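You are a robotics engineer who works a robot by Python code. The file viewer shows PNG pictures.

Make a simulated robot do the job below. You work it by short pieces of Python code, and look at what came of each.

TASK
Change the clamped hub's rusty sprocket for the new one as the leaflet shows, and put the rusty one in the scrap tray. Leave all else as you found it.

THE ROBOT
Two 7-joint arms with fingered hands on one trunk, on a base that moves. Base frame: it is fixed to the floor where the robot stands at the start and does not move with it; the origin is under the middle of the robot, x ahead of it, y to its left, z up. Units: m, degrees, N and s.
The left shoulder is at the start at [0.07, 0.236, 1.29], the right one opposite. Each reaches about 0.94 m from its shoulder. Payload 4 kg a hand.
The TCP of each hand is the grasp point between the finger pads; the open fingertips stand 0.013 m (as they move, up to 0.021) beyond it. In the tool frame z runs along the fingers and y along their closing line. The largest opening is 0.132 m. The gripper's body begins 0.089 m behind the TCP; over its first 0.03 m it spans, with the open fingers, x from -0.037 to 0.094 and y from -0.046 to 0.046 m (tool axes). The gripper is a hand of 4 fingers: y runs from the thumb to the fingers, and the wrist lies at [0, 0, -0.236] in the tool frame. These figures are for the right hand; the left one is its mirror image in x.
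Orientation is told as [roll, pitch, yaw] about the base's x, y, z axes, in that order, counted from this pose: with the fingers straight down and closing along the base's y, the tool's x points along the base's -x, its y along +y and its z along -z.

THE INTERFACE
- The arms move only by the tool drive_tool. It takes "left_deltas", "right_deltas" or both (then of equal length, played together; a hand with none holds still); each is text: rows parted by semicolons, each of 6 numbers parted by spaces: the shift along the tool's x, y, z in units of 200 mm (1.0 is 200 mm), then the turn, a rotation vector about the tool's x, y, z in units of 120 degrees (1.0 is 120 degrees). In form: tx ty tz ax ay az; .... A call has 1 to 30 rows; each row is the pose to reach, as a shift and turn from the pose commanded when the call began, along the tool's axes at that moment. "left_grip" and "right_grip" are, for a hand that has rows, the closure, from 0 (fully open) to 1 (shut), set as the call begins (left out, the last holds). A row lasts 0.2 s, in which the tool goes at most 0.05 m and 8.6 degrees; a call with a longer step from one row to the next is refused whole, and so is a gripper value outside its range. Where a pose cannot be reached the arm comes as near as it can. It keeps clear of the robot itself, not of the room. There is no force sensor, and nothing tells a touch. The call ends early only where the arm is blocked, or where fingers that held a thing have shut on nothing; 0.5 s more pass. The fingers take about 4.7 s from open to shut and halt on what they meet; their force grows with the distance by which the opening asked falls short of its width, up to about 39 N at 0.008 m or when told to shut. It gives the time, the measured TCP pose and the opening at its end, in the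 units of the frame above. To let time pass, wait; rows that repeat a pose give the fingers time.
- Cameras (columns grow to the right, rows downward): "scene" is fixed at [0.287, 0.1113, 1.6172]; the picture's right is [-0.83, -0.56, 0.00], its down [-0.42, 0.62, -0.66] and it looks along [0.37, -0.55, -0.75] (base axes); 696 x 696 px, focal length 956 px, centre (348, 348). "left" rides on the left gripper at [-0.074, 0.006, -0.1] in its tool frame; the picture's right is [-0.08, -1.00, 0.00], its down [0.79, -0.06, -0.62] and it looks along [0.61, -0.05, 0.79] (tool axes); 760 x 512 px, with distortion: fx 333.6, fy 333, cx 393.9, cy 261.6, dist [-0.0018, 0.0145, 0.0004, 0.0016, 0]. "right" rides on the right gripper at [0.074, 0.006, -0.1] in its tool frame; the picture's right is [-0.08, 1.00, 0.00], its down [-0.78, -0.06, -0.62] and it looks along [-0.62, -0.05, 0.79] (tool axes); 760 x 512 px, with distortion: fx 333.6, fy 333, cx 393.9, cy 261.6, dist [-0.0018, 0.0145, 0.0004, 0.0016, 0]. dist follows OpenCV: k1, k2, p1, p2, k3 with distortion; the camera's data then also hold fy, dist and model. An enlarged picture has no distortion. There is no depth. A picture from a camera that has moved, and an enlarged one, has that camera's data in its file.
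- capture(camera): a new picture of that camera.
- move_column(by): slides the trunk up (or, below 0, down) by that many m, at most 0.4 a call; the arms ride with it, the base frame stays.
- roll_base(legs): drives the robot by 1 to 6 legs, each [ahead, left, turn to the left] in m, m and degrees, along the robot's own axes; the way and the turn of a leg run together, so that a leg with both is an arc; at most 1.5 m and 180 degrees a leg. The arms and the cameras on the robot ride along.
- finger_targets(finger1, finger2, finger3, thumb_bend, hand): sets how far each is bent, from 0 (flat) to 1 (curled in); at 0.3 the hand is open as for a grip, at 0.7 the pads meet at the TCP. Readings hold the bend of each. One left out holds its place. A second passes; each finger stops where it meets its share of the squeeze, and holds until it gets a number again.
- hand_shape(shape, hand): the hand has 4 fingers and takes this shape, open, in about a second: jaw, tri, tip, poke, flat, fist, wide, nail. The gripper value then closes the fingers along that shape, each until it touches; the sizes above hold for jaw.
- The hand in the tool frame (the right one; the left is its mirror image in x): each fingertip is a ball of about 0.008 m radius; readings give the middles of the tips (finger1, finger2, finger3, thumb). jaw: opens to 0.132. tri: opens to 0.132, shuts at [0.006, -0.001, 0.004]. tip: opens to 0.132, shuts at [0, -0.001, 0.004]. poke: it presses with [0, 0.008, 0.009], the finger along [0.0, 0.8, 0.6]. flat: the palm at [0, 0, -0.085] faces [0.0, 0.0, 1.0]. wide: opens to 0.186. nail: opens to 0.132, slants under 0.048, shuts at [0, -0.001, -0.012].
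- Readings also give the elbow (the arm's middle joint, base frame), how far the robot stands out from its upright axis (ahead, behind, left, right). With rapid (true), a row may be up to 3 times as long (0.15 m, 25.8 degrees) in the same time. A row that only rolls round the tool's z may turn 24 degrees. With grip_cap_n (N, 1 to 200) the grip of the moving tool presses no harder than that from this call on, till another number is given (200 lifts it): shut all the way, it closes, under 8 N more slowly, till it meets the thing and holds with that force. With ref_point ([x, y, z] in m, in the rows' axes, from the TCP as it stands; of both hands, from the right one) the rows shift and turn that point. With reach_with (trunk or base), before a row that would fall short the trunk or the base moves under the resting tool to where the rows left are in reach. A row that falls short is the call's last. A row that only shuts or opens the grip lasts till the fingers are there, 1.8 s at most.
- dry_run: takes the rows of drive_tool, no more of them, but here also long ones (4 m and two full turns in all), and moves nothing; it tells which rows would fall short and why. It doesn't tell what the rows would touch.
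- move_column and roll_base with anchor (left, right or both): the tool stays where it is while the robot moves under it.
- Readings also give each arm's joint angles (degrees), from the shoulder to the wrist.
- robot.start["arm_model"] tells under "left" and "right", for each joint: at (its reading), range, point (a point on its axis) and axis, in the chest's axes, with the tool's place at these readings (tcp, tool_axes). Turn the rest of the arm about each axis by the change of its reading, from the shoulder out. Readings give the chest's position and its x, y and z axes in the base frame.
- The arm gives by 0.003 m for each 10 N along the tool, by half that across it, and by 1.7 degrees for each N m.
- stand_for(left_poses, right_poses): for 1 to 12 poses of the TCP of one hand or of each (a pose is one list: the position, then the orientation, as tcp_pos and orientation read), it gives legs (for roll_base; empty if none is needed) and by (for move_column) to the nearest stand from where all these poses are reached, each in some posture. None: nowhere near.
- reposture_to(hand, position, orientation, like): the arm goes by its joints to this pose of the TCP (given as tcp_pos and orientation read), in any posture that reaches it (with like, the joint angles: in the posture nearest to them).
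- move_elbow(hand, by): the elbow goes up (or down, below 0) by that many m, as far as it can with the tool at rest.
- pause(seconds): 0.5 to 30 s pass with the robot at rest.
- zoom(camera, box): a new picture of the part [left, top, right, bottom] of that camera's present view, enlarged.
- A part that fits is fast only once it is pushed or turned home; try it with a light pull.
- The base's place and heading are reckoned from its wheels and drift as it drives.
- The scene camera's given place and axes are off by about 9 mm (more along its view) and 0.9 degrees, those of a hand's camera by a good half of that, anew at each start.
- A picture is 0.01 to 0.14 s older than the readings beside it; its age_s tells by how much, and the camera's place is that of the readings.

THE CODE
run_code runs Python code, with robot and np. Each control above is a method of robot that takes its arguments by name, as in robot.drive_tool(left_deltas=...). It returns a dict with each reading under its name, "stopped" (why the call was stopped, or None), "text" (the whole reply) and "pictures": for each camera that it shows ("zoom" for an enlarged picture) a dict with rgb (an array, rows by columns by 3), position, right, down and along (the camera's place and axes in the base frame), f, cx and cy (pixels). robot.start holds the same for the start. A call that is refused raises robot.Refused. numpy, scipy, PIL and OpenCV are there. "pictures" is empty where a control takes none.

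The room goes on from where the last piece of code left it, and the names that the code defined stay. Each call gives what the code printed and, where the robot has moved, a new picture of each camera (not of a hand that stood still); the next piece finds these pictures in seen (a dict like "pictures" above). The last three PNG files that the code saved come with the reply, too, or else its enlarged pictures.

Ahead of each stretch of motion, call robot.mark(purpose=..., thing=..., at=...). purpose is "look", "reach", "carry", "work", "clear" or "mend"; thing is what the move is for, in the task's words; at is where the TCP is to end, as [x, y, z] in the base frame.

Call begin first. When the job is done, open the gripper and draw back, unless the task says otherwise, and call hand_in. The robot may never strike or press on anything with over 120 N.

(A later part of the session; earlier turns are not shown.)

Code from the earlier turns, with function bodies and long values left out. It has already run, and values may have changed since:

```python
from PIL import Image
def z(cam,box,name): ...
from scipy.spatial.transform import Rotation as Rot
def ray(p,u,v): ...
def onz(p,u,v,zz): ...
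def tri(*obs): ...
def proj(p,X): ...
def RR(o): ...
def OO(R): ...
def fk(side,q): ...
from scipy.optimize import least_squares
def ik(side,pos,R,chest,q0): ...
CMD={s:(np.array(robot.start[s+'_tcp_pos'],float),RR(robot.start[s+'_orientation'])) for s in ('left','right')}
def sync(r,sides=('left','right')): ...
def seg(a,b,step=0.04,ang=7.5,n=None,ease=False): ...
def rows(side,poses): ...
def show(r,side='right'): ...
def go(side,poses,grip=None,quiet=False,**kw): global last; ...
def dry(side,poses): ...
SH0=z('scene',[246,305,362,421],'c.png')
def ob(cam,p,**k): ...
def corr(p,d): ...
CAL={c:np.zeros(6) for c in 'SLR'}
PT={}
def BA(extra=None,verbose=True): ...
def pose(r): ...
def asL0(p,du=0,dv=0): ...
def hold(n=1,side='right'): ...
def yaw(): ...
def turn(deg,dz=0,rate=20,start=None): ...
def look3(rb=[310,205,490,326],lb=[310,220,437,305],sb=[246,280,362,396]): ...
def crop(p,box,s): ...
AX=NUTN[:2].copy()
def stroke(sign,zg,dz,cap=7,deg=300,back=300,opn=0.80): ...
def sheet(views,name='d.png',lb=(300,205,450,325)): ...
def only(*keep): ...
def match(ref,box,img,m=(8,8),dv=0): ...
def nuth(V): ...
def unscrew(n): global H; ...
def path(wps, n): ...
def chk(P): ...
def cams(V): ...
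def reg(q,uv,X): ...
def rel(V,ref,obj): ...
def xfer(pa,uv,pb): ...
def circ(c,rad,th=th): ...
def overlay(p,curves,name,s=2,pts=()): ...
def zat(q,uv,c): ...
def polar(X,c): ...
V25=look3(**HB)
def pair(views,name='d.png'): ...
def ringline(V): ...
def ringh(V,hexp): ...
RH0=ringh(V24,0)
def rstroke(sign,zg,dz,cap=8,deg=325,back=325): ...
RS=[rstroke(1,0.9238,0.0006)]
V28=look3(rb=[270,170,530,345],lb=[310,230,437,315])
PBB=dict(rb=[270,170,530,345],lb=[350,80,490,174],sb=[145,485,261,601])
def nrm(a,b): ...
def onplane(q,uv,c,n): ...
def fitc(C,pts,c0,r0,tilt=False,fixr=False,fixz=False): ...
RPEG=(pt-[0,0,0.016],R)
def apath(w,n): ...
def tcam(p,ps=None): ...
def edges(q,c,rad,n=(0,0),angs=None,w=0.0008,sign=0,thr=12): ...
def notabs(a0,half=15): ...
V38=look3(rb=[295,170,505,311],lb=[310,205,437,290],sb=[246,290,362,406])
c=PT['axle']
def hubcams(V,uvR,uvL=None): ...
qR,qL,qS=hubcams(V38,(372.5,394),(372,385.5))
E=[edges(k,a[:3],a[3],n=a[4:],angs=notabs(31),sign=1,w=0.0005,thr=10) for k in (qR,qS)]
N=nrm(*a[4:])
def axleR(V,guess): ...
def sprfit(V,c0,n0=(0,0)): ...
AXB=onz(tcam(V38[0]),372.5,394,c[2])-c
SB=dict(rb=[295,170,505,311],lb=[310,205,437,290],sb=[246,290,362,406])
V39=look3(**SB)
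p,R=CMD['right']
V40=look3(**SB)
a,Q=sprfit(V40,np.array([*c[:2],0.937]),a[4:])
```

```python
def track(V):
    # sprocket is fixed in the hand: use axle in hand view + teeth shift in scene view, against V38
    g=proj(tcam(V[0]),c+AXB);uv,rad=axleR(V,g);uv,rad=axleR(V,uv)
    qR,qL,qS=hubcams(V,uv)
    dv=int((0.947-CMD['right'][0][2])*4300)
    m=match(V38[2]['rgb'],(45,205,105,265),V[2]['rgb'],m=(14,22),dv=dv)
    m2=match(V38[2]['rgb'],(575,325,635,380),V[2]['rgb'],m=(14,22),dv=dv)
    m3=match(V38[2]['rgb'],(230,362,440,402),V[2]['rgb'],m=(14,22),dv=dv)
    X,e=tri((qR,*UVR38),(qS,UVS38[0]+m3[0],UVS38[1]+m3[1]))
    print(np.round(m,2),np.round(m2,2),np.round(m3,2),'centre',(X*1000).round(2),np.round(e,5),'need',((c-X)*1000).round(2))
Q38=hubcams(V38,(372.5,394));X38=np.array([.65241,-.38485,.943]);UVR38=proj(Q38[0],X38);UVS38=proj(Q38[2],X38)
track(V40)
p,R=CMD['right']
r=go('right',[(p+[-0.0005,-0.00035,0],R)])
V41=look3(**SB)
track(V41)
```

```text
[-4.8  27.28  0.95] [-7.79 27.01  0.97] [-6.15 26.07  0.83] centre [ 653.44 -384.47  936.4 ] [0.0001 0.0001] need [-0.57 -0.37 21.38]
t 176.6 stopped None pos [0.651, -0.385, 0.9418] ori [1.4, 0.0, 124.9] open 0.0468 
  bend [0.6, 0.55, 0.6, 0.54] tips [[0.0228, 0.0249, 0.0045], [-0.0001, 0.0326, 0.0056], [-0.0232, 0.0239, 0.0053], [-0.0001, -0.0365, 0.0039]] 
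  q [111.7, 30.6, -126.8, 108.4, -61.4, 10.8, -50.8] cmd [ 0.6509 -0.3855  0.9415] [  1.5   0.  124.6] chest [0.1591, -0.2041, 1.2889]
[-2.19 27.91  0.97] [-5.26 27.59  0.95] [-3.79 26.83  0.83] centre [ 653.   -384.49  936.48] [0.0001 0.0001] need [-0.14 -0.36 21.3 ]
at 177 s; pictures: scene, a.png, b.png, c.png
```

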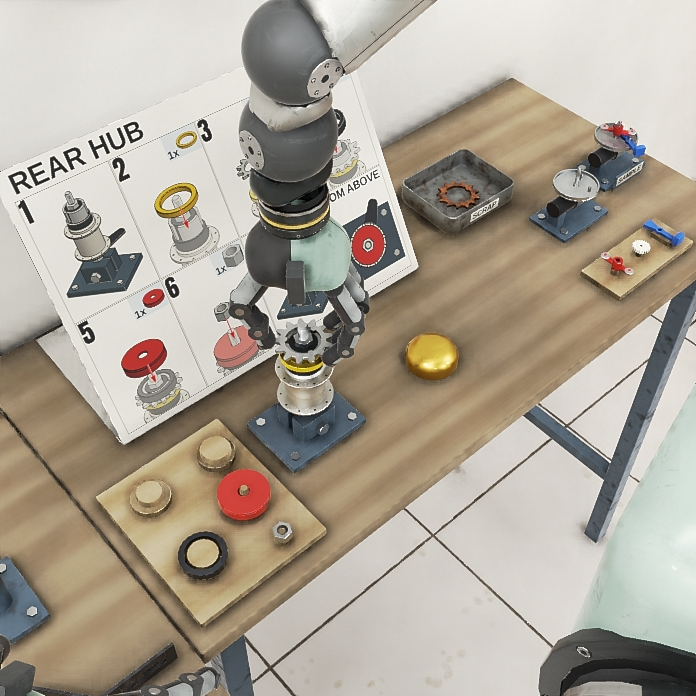

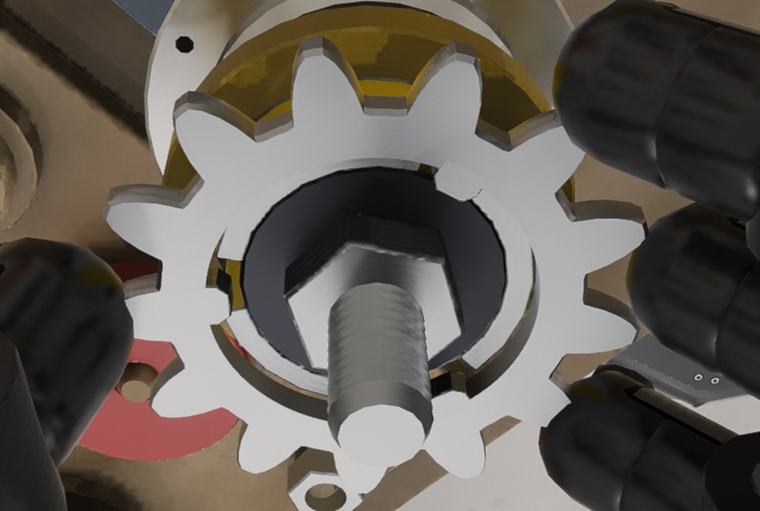

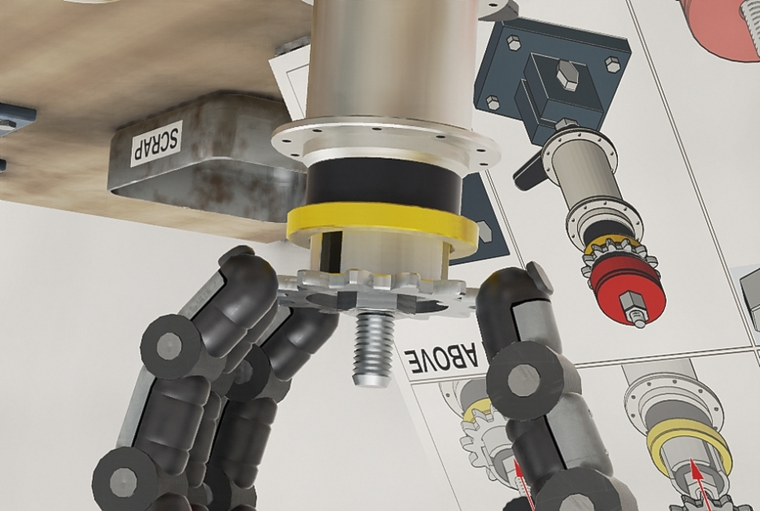

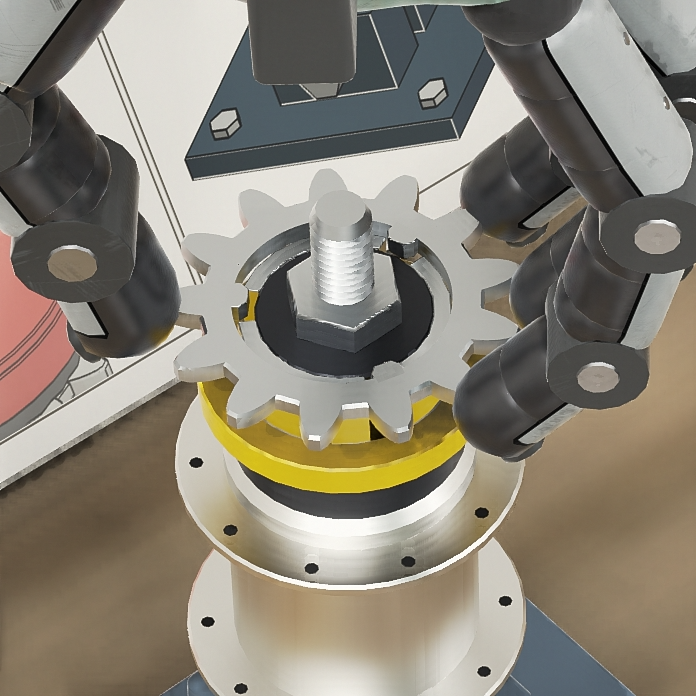

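```python
p,R=CMD['right']
r=go('right',[(p+[-0.0001,-0.00045,-h],R) for h in (0.0001,0.001,0.002,0.003)])
V42=look3(**SB)
track(V42)
```

```text
t 177.7 stopped None pos [0.6529, -0.3854, 0.939] ori [1.4, 0.0, 124.7] open 0.0464 
  bend [0.6, 0.55, 0.6, 0.54] tips [[0.0228, 0.0249, 0.0045], [-0.0001, 0.0326, 0.0056], [-0.0231, 0.0248, 0.0051], [-0.0001, -0.0365, 0.0039]] 
  q [111.4, 30.6, -126.9, 108.2, -61.3, 10.6, -50.9] cmd [ 0.6508 -0.3859  0.9385] [  1.5   0.  124.6] chest [0.1592, -0.2041, 1.2889]
[-0.27 33.89  0.97] [-4.65 33.84  0.96] [-1.89 33.56  0.76] centre [ 653.25 -385.13  934.1 ] [0.0001 0.0001] need [-0.39  0.28 23.68]
at 178 s; pictures: scene, a.png, b.png, c.png
```

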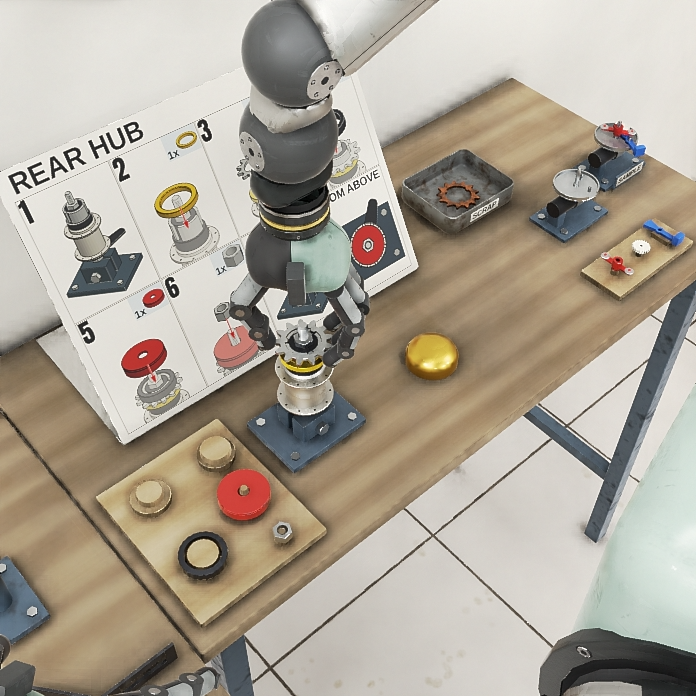

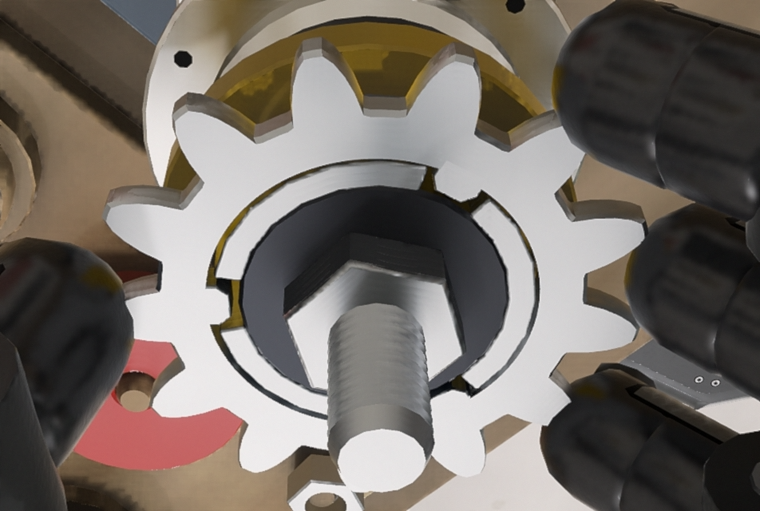

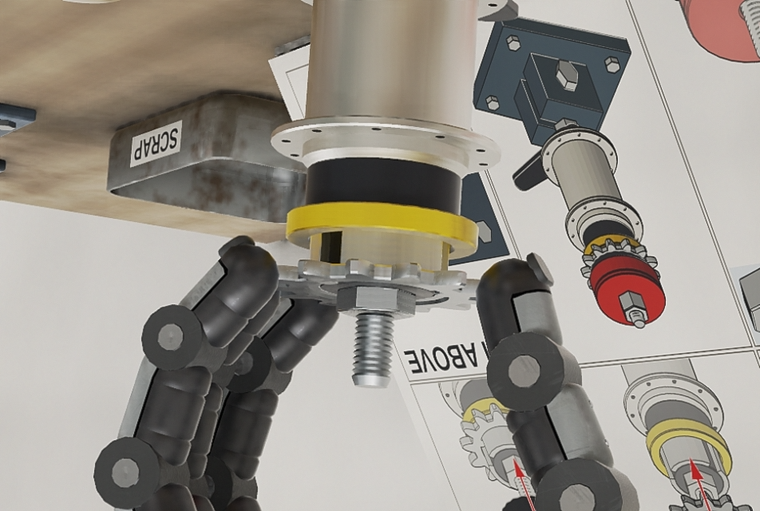

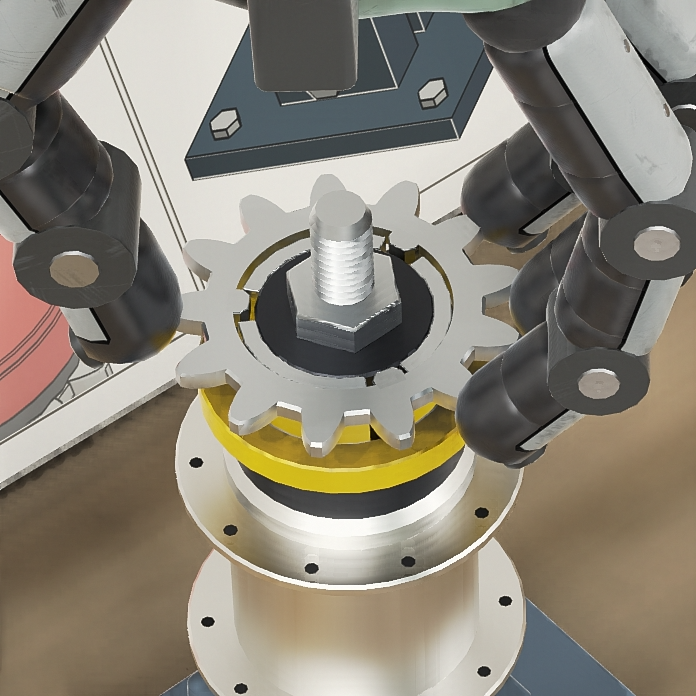

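```python
p,R=CMD['right']
r=go('right',[(p+[-0.0001,0.0001,-h],R) for h in (0.002,0.0045,0.007,0.0086,0.0095)])
V43=look3(rb=[270,170,530,345],lb=[310,205,437,290],sb=[246,290,362,406])
```

```text
t 178.9 stopped None pos [0.651, -0.3862, 0.9296] ori [1.4, 0.0, 125.0] open 0.0464 
  bend [0.6, 0.55, 0.6, 0.54] tips [[0.0228, 0.0249, 0.0045], [-0.0001, 0.0326, 0.0056], [-0.0227, 0.024, 0.0058], [-0.0001, -0.0365, 0.0039]] 
  q [110.3, 30.5, -127.2, 107.9, -60.7, 9.6, -51.0] cmd [ 0.6507 -0.3858  0.929 ] [  1.5   0.  124.6] chest [0.1591, -0.2041, 1.2889]
at 179 s; pictures: scene, right, a.png, b.png, c.png
```

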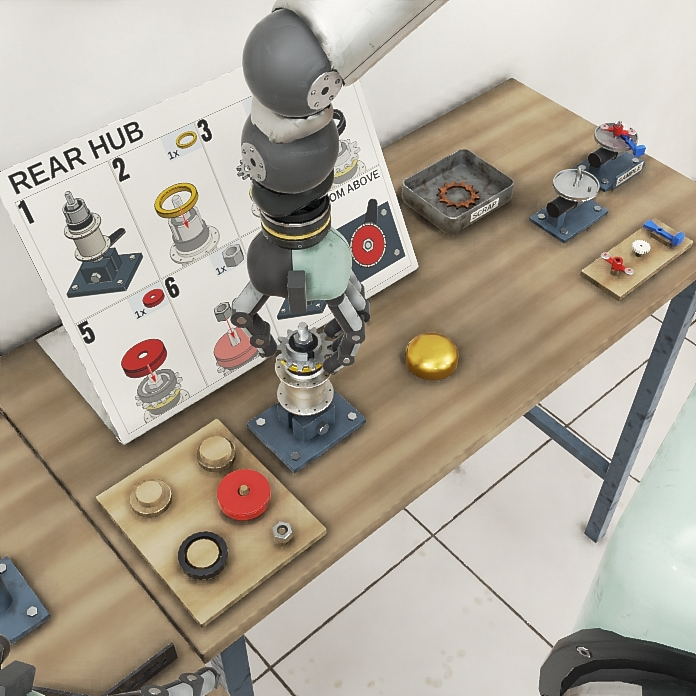

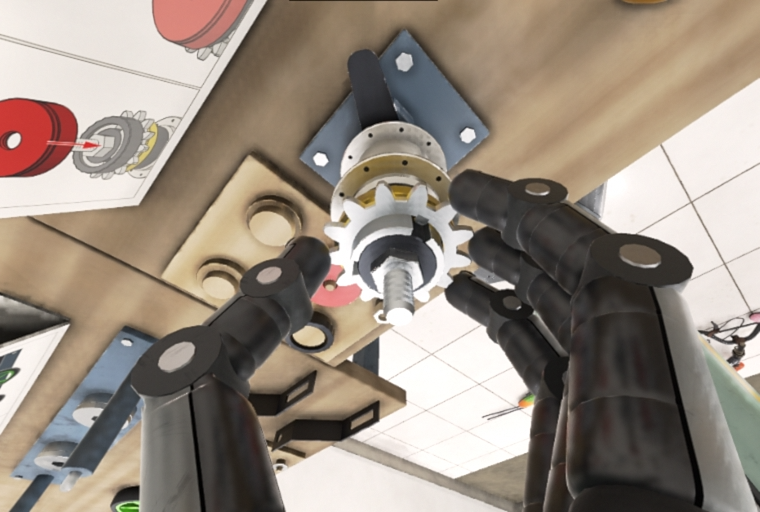

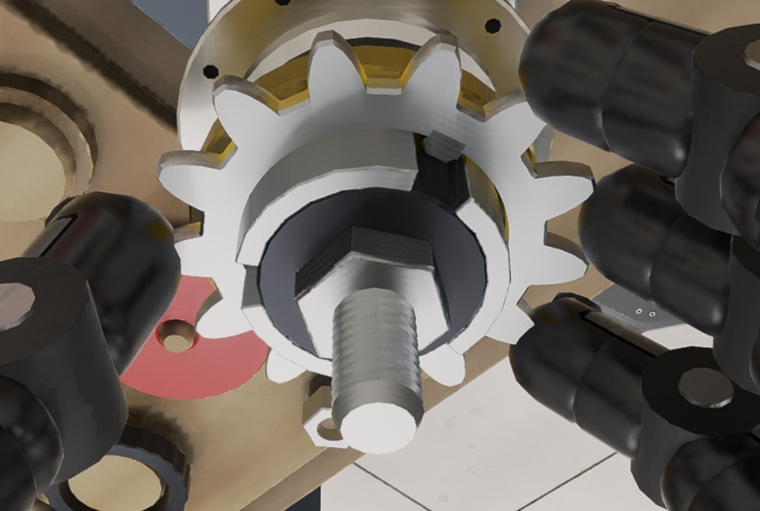

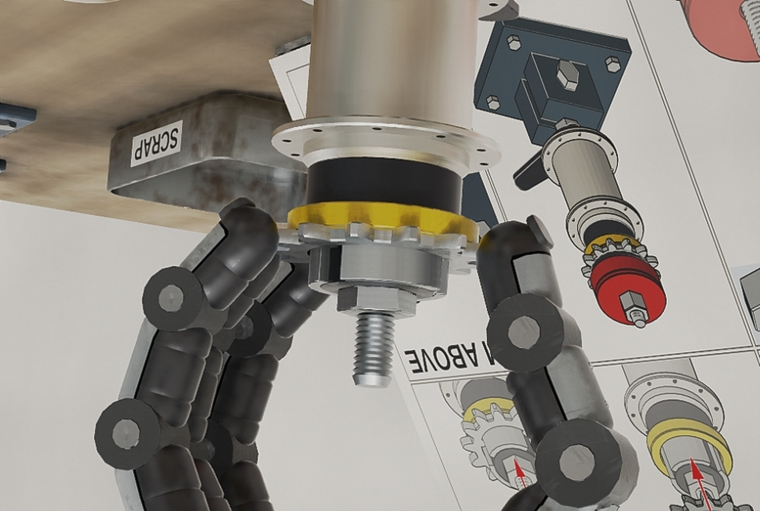

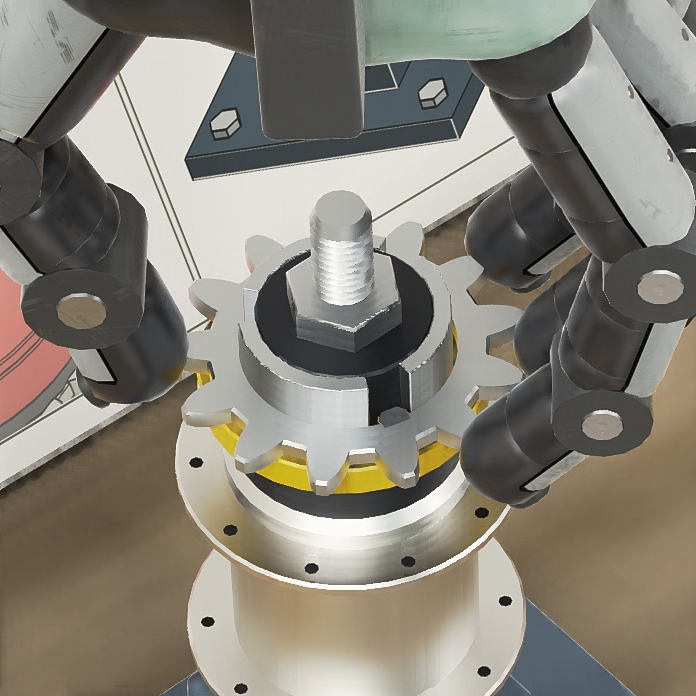

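```python
p,R=CMD['right']
robot.mark(purpose='clear',thing='new sprocket',at=[p[0],p[1],0.988])
r=go('right',hold(1)+[(p+[0,0,h],R) for h in (0.008,0.025,0.045,0.059)],grip=0.49,grip_cap_n=20,quiet=True)
robot.mark(purpose='reach',thing='black lockring',at=RPEG[0].tolist())
r=robot.hand_shape(shape='nail',hand='right')
p=CMD['right'][0];t=RPEG[0]
P=apath([(0,*p,124.6),(6,0.641,-0.275,0.98,113),(10,t[0],t[1]-0.004,0.915,103),(14,t[0],t[1],0.845,100),(16,t[0],t[1],0.833,100)],16)
P=[(a,b@Rot.from_euler('x',-(1.5+0.5*(i+1)/len(P)),degrees=True).as_matrix()) for i,(a,b) in enumerate(P)]
r=go('right',P,grip=0.632)
V44=look3(**PBB)
HUB44=z('scene',[246,290,362,406],'c.png')
```

```text
t 186.0 stopped None pos [0.6337, -0.193, 0.8327] ori [1.9, 0.1, 100.4] open 0.0494 
  bend [0.04, 0.59, 0.01, 0.42] tips [[0.0224, 0.0994, -0.0087], [0.0, 0.0323, -0.0098], [-0.0233, 0.1019, -0.0131], [-0.0003, -0.0343, -0.0124]] 
  q [93.6, 1.4, -122.4, 87.3, -58.5, 6.7, -14.2] cmd [ 0.6346 -0.1934  0.833 ] [  2.   0. 100.] chest [0.1596, -0.2037, 1.2889]
at 186 s; pictures: scene, right, a.png, b.png, c.png
```

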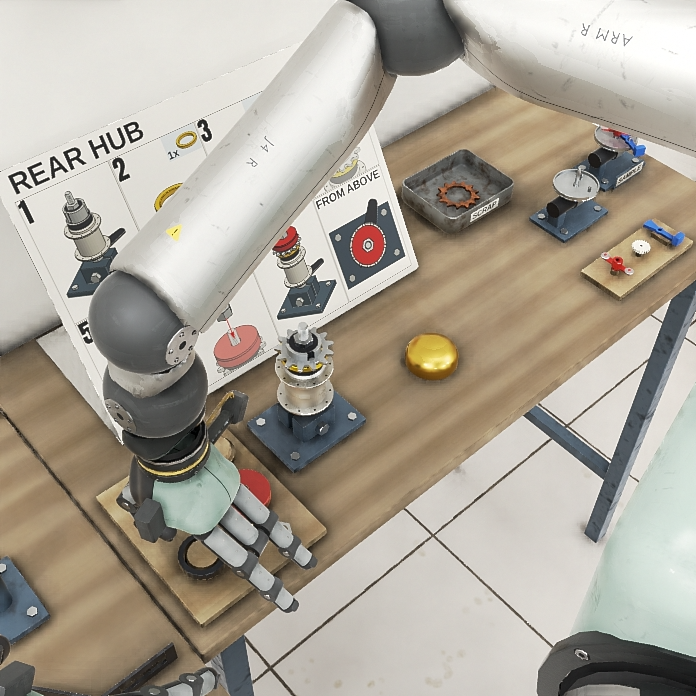

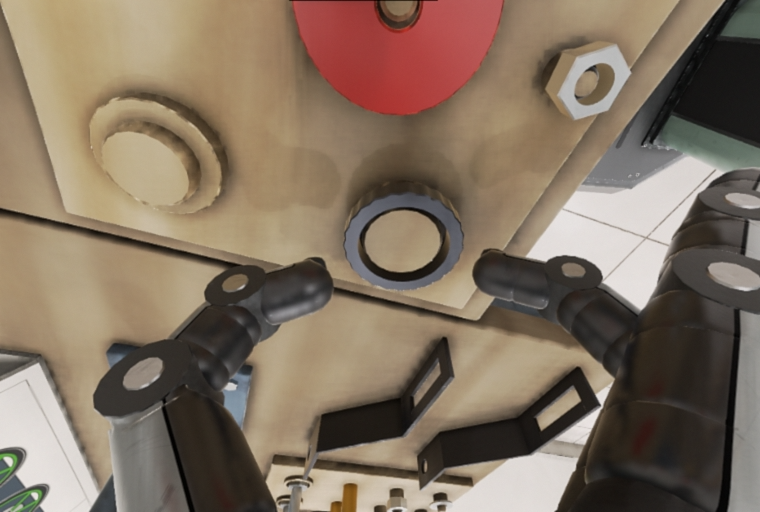

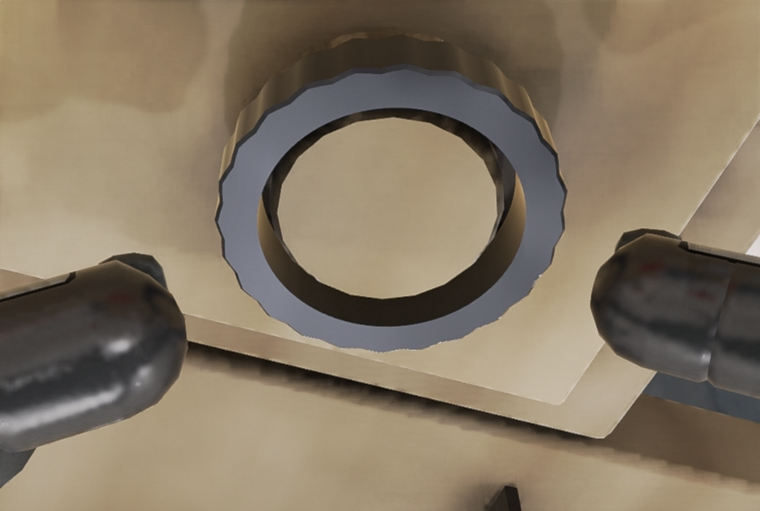

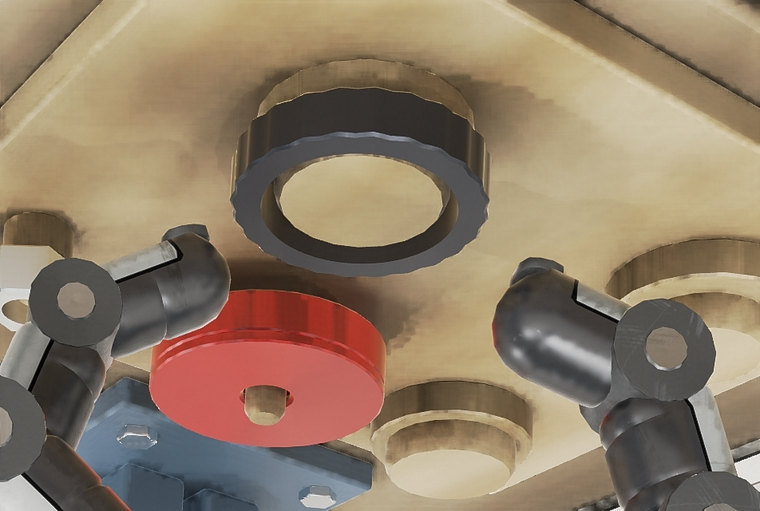

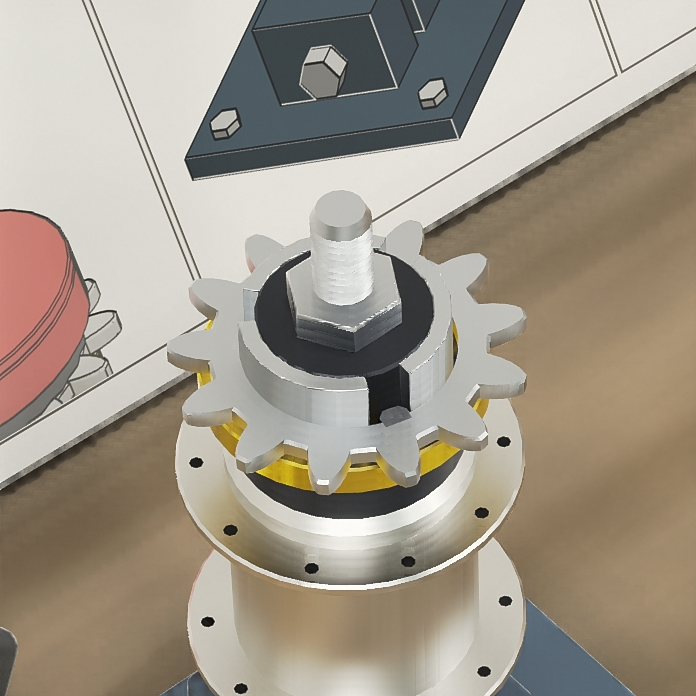

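```python
ID=(np.zeros(3),RR([0,0,0]))
def ringtool(pic,pts,ps=ID,tilt=False):
    q=tcam(pic,ps);c0=onplane(q,[np.mean(pts,0)],ps[0]+[0,0,0.005],nrm(0,0))[0]
    a=fitc([q],[pts],c0,.01777,fixr=True,tilt=tilt);t=ps[1].T@(a[:3]-ps[0]);print('tool',(t*1000).round(2));return a
_=ringtool(V28[0],[(238,328),(392,211),(547,323),(392,440)])
_=ringtool(V25[0],[(229,315),(378,200),(528,308),(320,420)])
_=ringtool(RS[1][0][0],[(237,315),(389,201),(541,308),(330,421)])
a=ringtool(V44[0],[(258,218),(392,108),(526,212),(392,326)],CMD['right'])
```

```text
c [-0.35  1.13 14.92] r 17.77 tilt [-0. -0.] rms 0.0 4
tool [  0.35   1.13 -14.92]
  c [ 0.11 -0.54 12.33] r 17.77 tilt [-0.  0.] rms 0.16 4
tool [ -0.11  -0.54 -12.33]
  c [-0.32  0.76 13.05] r 17.77 tilt [-0.  0.] rms 0.03 4
tool [  0.32   0.76 -13.05]
  c [ 632.97 -194.03  826.38] r 17.77 tilt [-0.  0.] rms 0.0 4
tool [0.37 1.5  6.67]
at 186 s; pictures: none, as the robot has not moved
```

```python
R=RR([0,0,100]);t=np.array([0.63335,-0.19396,0.8123])
P=seg(CMD['right'],(t+[0,0,0.012],R),n=2)+[(t+[0,0,h],R) for h in (0.006,0.002,0)]
r=go('right',P,quiet=True)
V45=look3(**PBB)
r=go('right',hold(1),grip=1.0,grip_cap_n=9)
robot.mark(purpose='carry',thing='black lockring',at=[*AX,0.925])
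r=go('right',[(t+[0,0,h],R) for h in (0.004,0.011,0.02)])
V46=look3(**PBB)
```

```text
t 188.6 stopped None pos [0.6323, -0.1933, 0.8126] ori [-0.2, 0.0, 100.1] open 0.0401 
  bend [0.11, 0.63, 0.13, 0.42] tips [[0.023, 0.0924, -0.0041], [0.0009, 0.027, -0.0108], [-0.0235, 0.0911, -0.003], [0.0008, -0.0315, -0.0128]] 
  q [91.5, 1.8, -123.4, 88.1, -56.4, 2.3, -13.5] cmd [ 0.6333 -0.194   0.8123] [  0.   0. 100.] chest [0.1595, -0.2037, 1.2889]
t 189.6 stopped None pos [0.6336, -0.1946, 0.8325] ori [-0.3, 0.0, 100.1] open 0.0399 
  bend [0.22, 0.63, 0.26, 0.42] tips [[0.0227, 0.0821, 0.0022], [0.0009, 0.027, -0.0108], [-0.0234, 0.078, 0.0039], [0.0008, -0.0315, -0.0128]] 
  q [93.6, 2.7, -122.0, 90.0, -57.9, 3.3, -12.8] cmd [ 0.6333 -0.194   0.8323] [  0.   0. 100.] chest [0.1594, -0.2038, 1.2889]
at 190 s; pictures: scene, right, a.png, b.png, c.png
```

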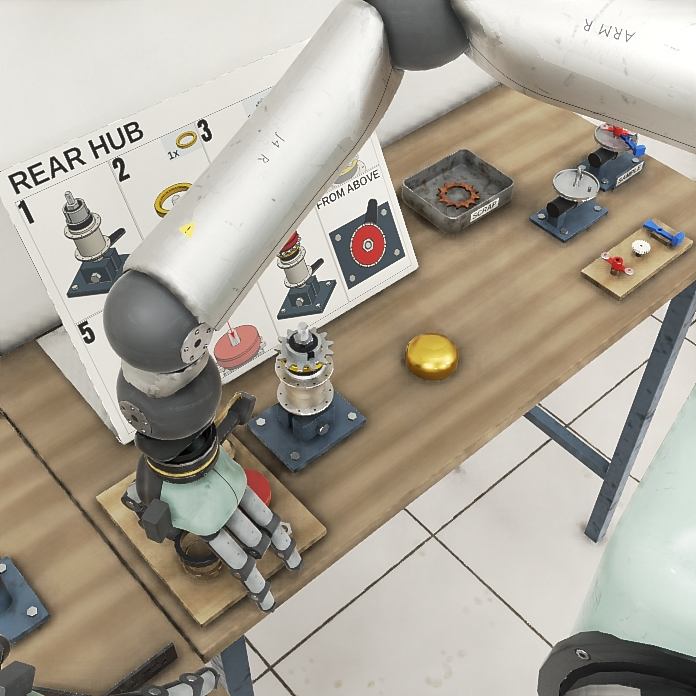

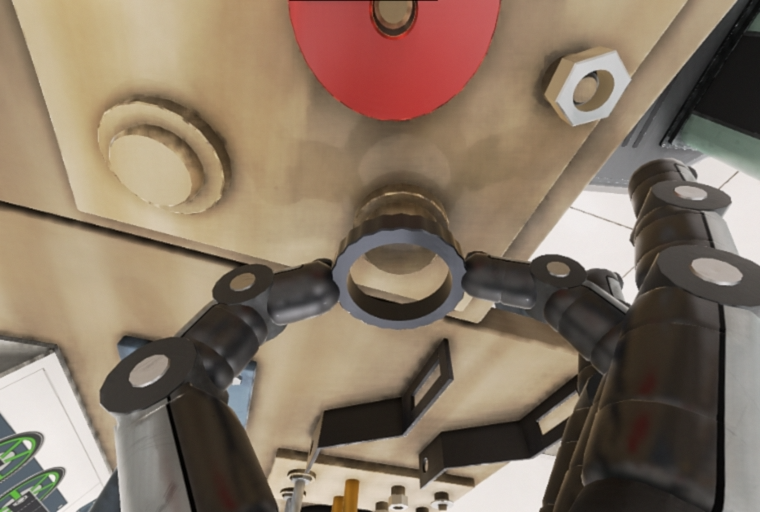

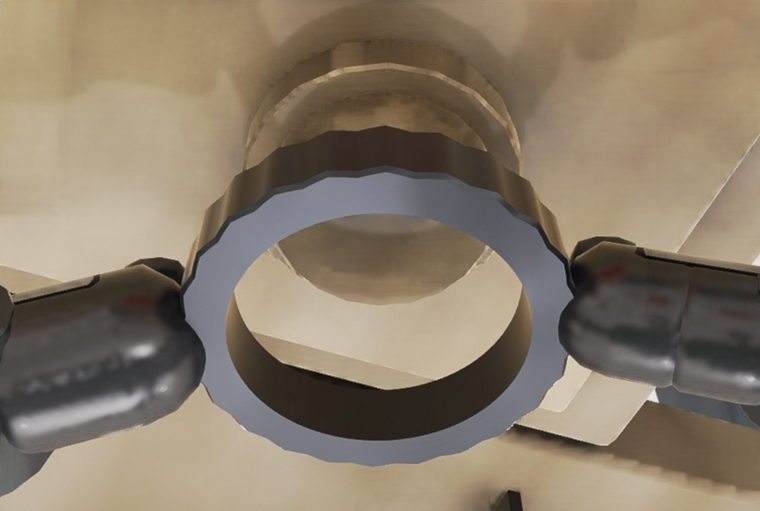

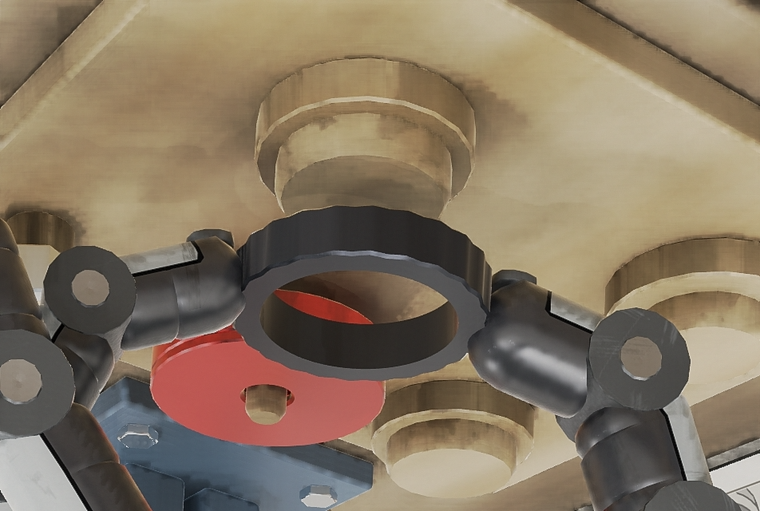

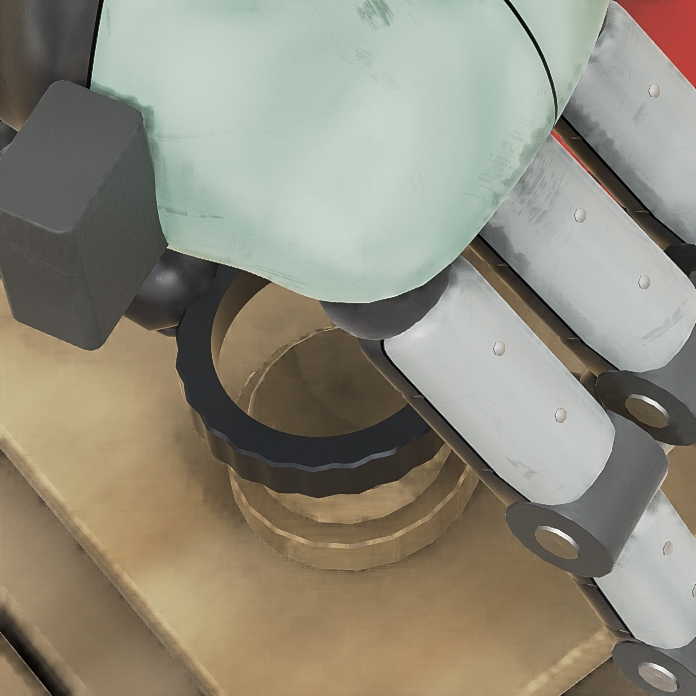

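```python
a=ringtool(V46[0],[(226,328),(379,213),(532,323),(379,440)])
p=CMD['right'][0];HX=np.array([0.6512,-0.3854])
P=apath([(0,*p,100),(4,p[0]+0.002,p[1]-0.025,0.94,107),(7,0.644,-0.31,0.986,119),(10,*HX,0.978,125),(13,*HX,0.95,125),(16,*HX,0.9345,125),(17,*HX,0.9315,125)],17)
r=go('right',P)
RB=dict(rb=[280,195,520,357],lb=[310,205,437,290],sb=[246,290,362,406])
V47=look3(**RB)
```

```text
c [ 0.25 -0.45 14.28] r 17.77 tilt [-0.  0.] rms 0.01 4
tool [ -0.25  -0.45 -14.28]
t 193.3 stopped None pos [0.6506, -0.3856, 0.9311] ori [0.1, 0.1, 125.1] open 0.0399 
  bend [0.26, 0.63, 0.27, 0.42] tips [[0.0227, 0.078, 0.0025], [0.0009, 0.027, -0.0108], [-0.0234, 0.078, 0.0039], [0.0008, -0.0315, -0.0128]] 
  q [111.0, 31.3, -127.5, 109.2, -59.8, 8.5, -50.9] cmd [ 0.6512 -0.3854  0.9315] [  0.   0. 125.] chest [0.1592, -0.205, 1.2893]
at 193 s; pictures: scene, right, a.png, b.png, c.png
```

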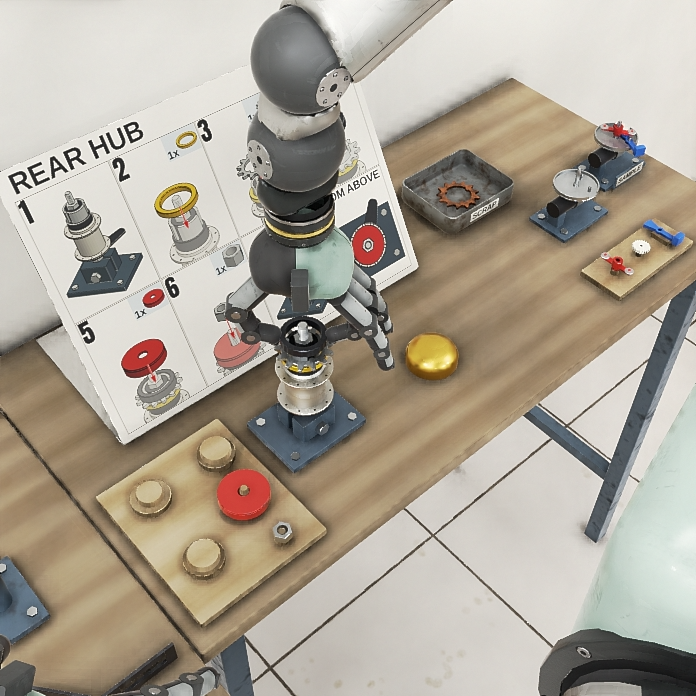

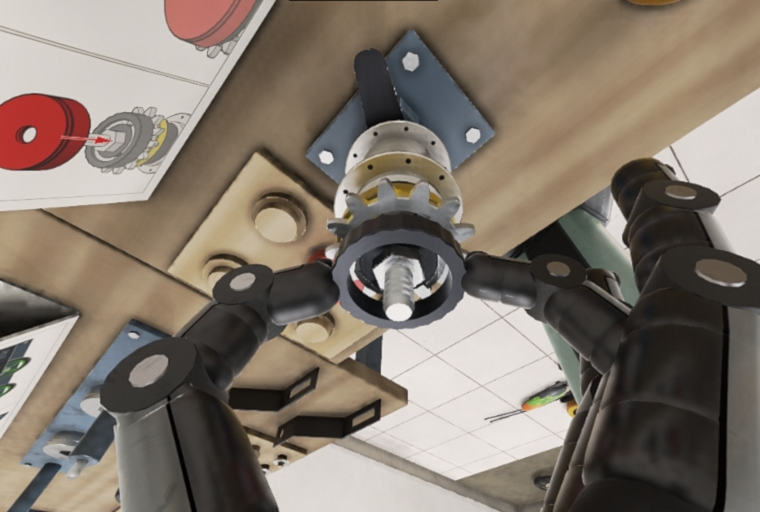

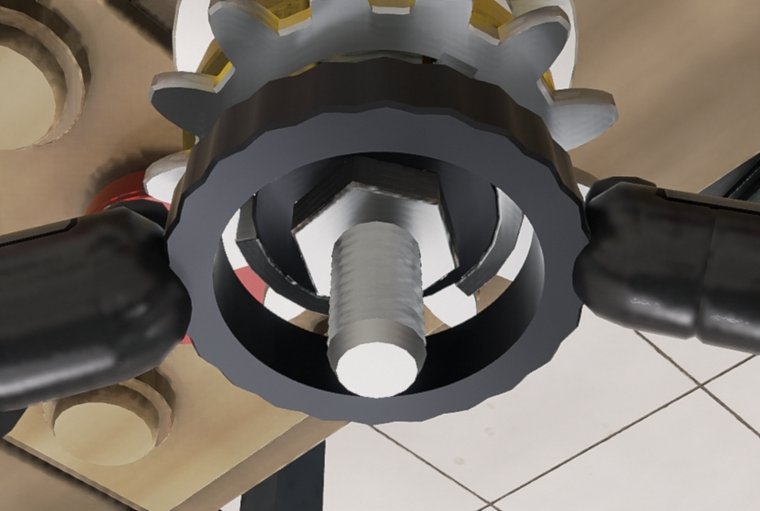

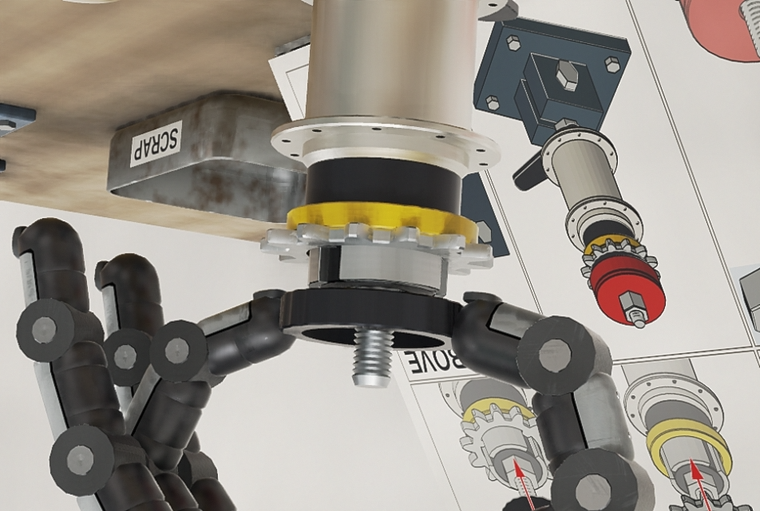

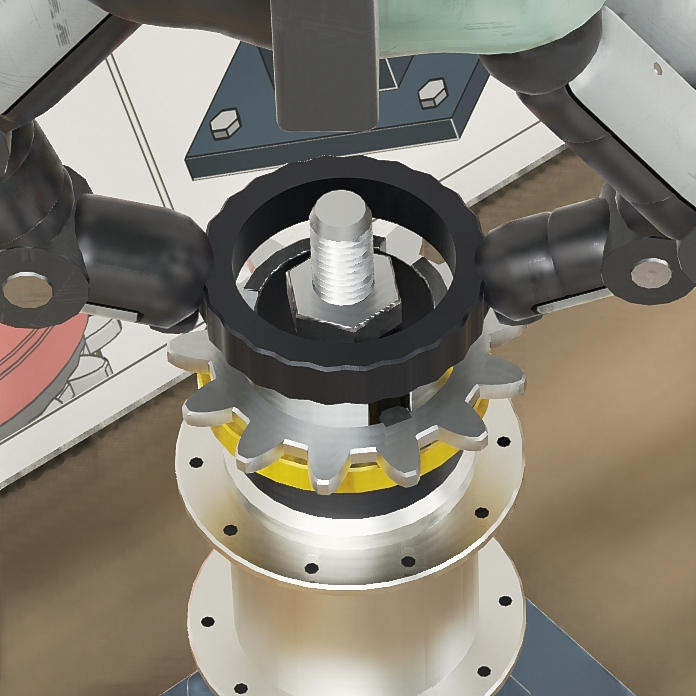

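```python
def ringfit(V,c0,n0=(0,0),ws=(0.0012,0.0005,0.0003)):
    g=proj(tcam(V[0]),c+AXB)
    uv,rad=axleR(V,g);uv,rad=axleR(V,uv);print('axle px',uv,rad)
    qR,qL,qS=hubcams(V,uv)
    a=np.r_[c0,.01777,n0]
    for w in ws:
        E=[edges(k,a[:3],a[3],n=a[4:],angs=range(0,360,4),sign=0,w=w,thr=2.5) for k in (qR,qS)]
        a=fitc([qR,qS],E,a[:3],a[3],tilt=True)
    print('need',(c-a[:3])*1000)
    Image.fromarray(np.hstack([overlay(qR,[circ(a[:3],a[3]),circ([*c[:2],.9333],.01735),circ(c,.0039)],None)[200:1000,300:1200],overlay(qS,[circ(a[:3],a[3]),circ([*c[:2],.9333],.01735),circ(c,.0039)],None)[200:1000,300:1100]])).save('d.png')
    return a
a=ringfit(V47,np.array([*c[:2],0.9452]))
```

```text
axle px [376.4079 370.3603] 0.00401426898203337
  c [ 652.79 -385.05  945.71] r 17.79 tilt [-0.7  0.3] rms 0.21 169
  c [ 652.77 -385.04  945.7 ] r 17.81 tilt [-0.8  0.2] rms 0.1 170
  c [ 652.77 -385.04  945.7 ] r 17.82 tilt [-0.7  0.2] rms 0.08 164
need [ 0.0912  0.1984 12.0785]
at 193 s; pictures: d.png
```

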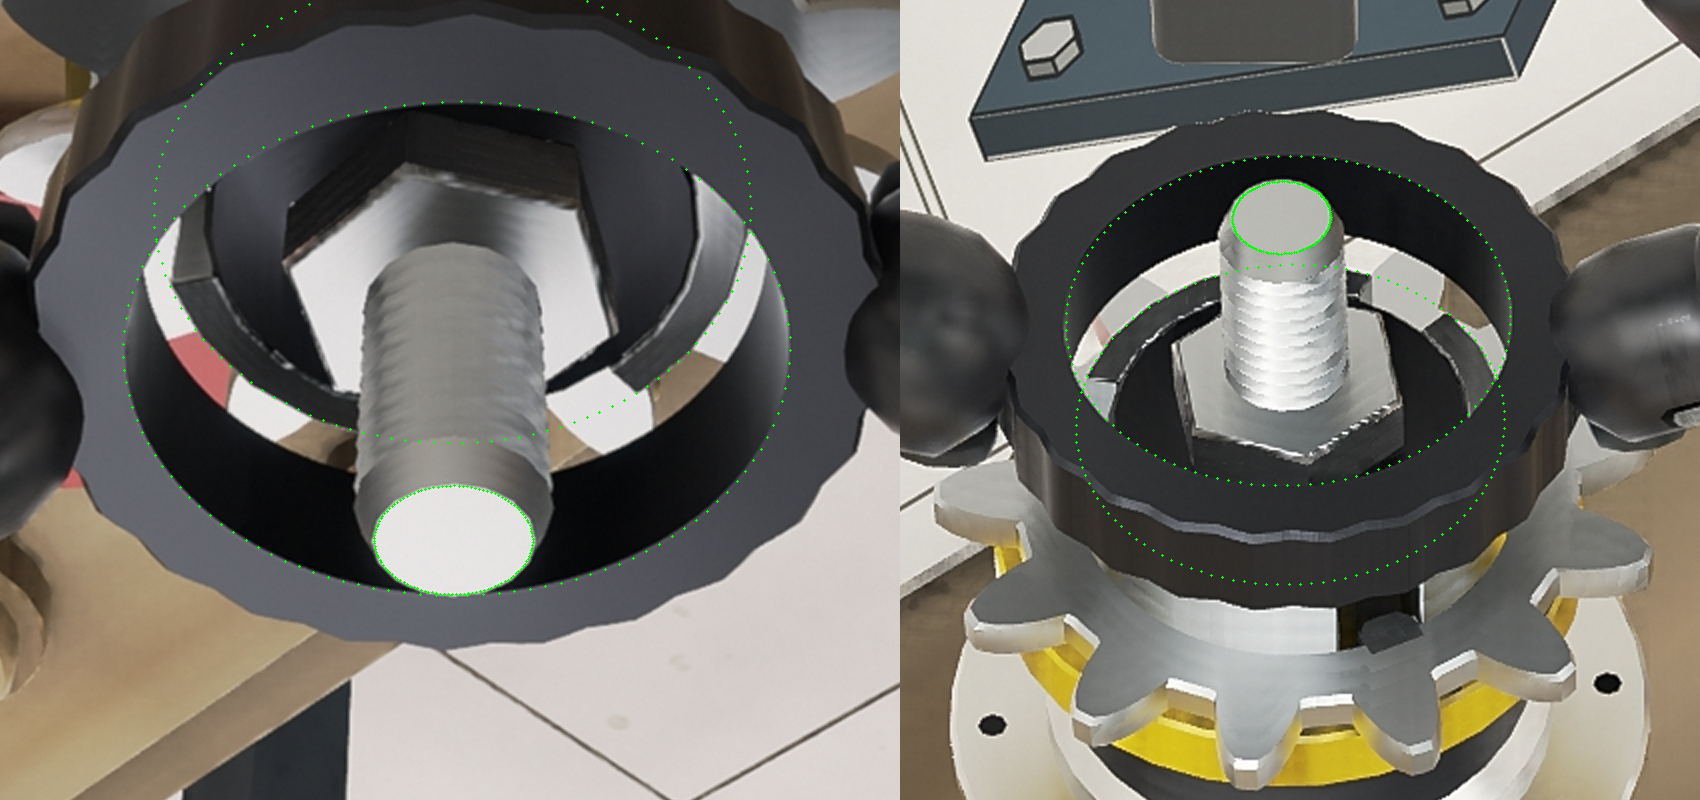

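```python
p,R=CMD['right']
r=go('right',[(p+[0,0.0001,-h],R) for h in (0.002,0.0035,0.0048,0.006)])
V48=look3(**RB)
a=ringfit(V48,np.array([*c[:2],0.9399]));only('a','b','c')
```

```text
t 194.4 stopped None pos [0.6517, -0.3858, 0.9268] ori [0.1, 0.1, 125.1] open 0.0399 
  bend [0.26, 0.63, 0.27, 0.42] tips [[0.0227, 0.078, 0.0025], [0.0009, 0.027, -0.0108], [-0.0234, 0.078, 0.0039], [0.0008, -0.0315, -0.0128]] 
  q [110.3, 31.1, -127.6, 108.9, -59.4, 7.9, -51.0] cmd [ 0.6512 -0.3853  0.9255] [  0.   0. 125.] chest [0.1591, -0.205, 1.2893]
axle px [377.3422 411.2293] 0.00395881670929024
  c [ 652.69 -384.77  940.3 ] r 17.75 tilt [-0.8  0.4] rms 0.25 154
  c [ 652.68 -384.77  940.28] r 17.78 tilt [-0.8  0.3] rms 0.11 159
  c [ 652.67 -384.78  940.27] r 17.79 tilt [-0.9  0.3] rms 0.09 152
need [ 0.191  -0.0676 17.51  ]
at 194 s; pictures: scene, right, a.png, b.png, c.png
```

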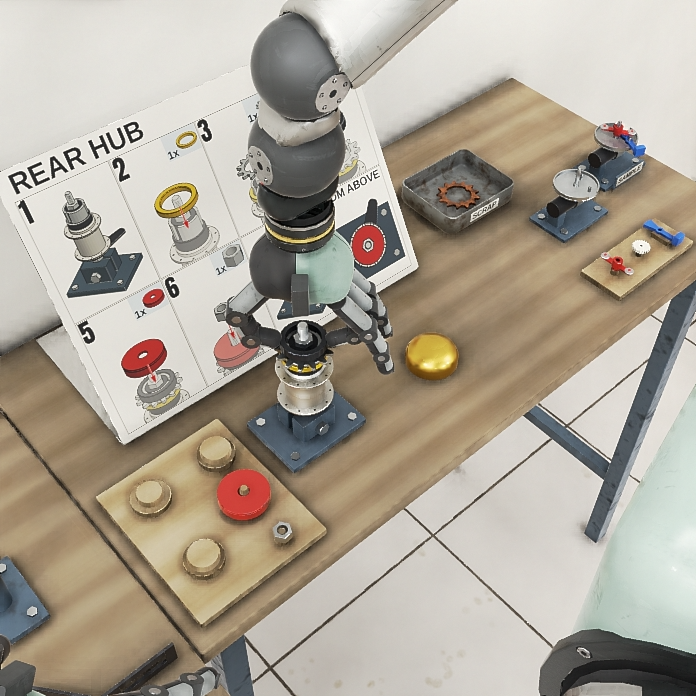

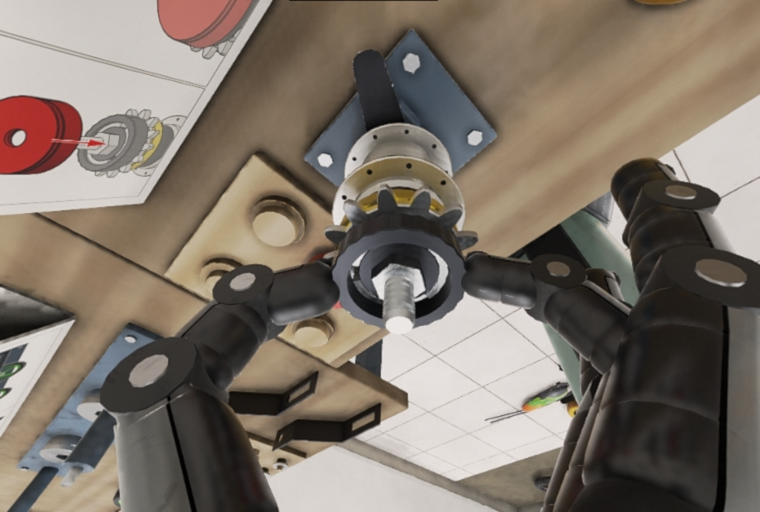

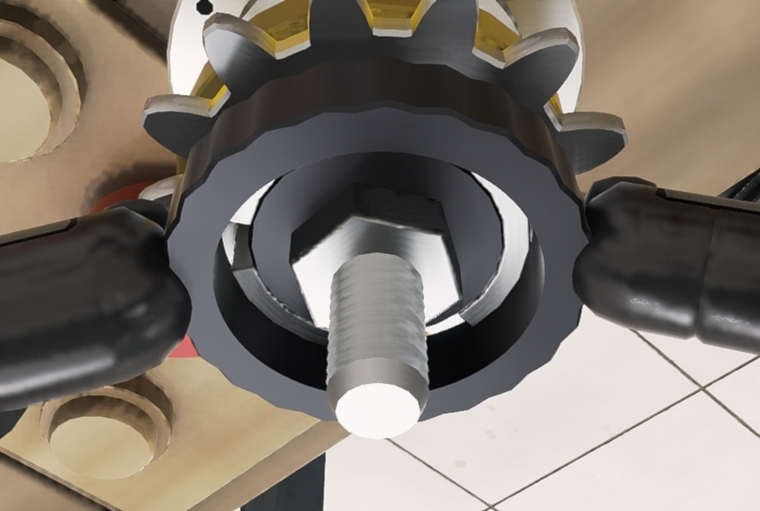

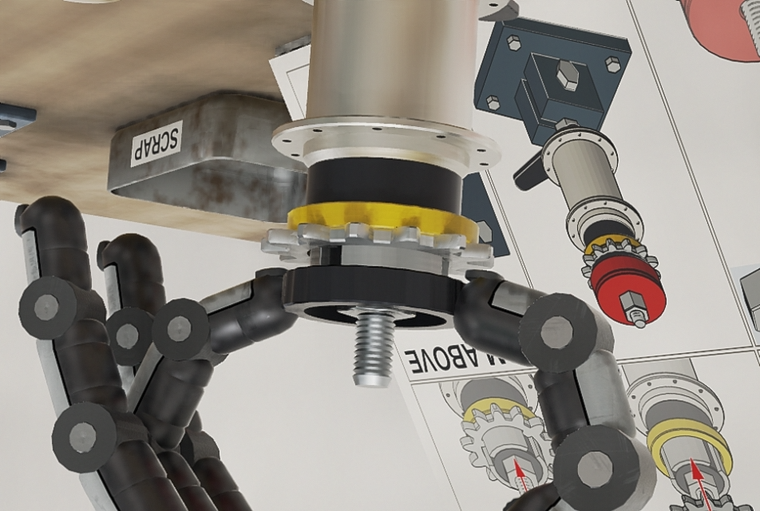

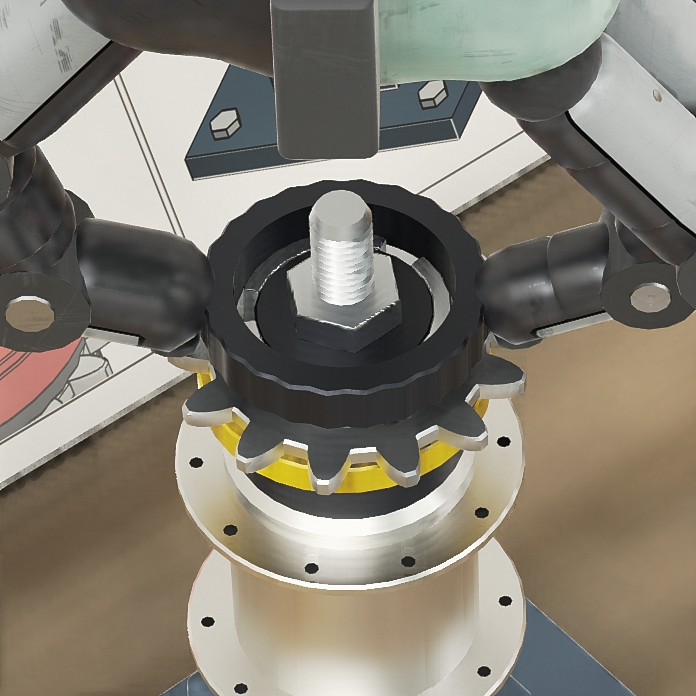

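```python
print(ringh(V48,5.4)-RH0)
p,R=CMD['right']
r=go('right',[(p+[0.0001,0,-h],R) for h in (0.0015,0.0028)])
V49=look3(**RB)
print(ringh(V49,3)-RH0)
```

```text
5.61
t 195.0 stopped None pos [0.6512, -0.3846, 0.923] ori [0.1, 0.1, 125.1] open 0.0398 
  bend [0.26, 0.63, 0.27, 0.42] tips [[0.0227, 0.078, 0.0025], [-0.0006, 0.0281, -0.0108], [-0.0234, 0.078, 0.0039], [0.0008, -0.0315, -0.0128]] 
  q [109.9, 31.0, -127.7, 108.6, -59.2, 7.7, -51.1] cmd [ 0.6513 -0.3853  0.9227] [  0.   0. 125.] chest [0.159, -0.205, 1.2893]
3.06
at 195 s; pictures: scene, a.png, b.png, c.png
```

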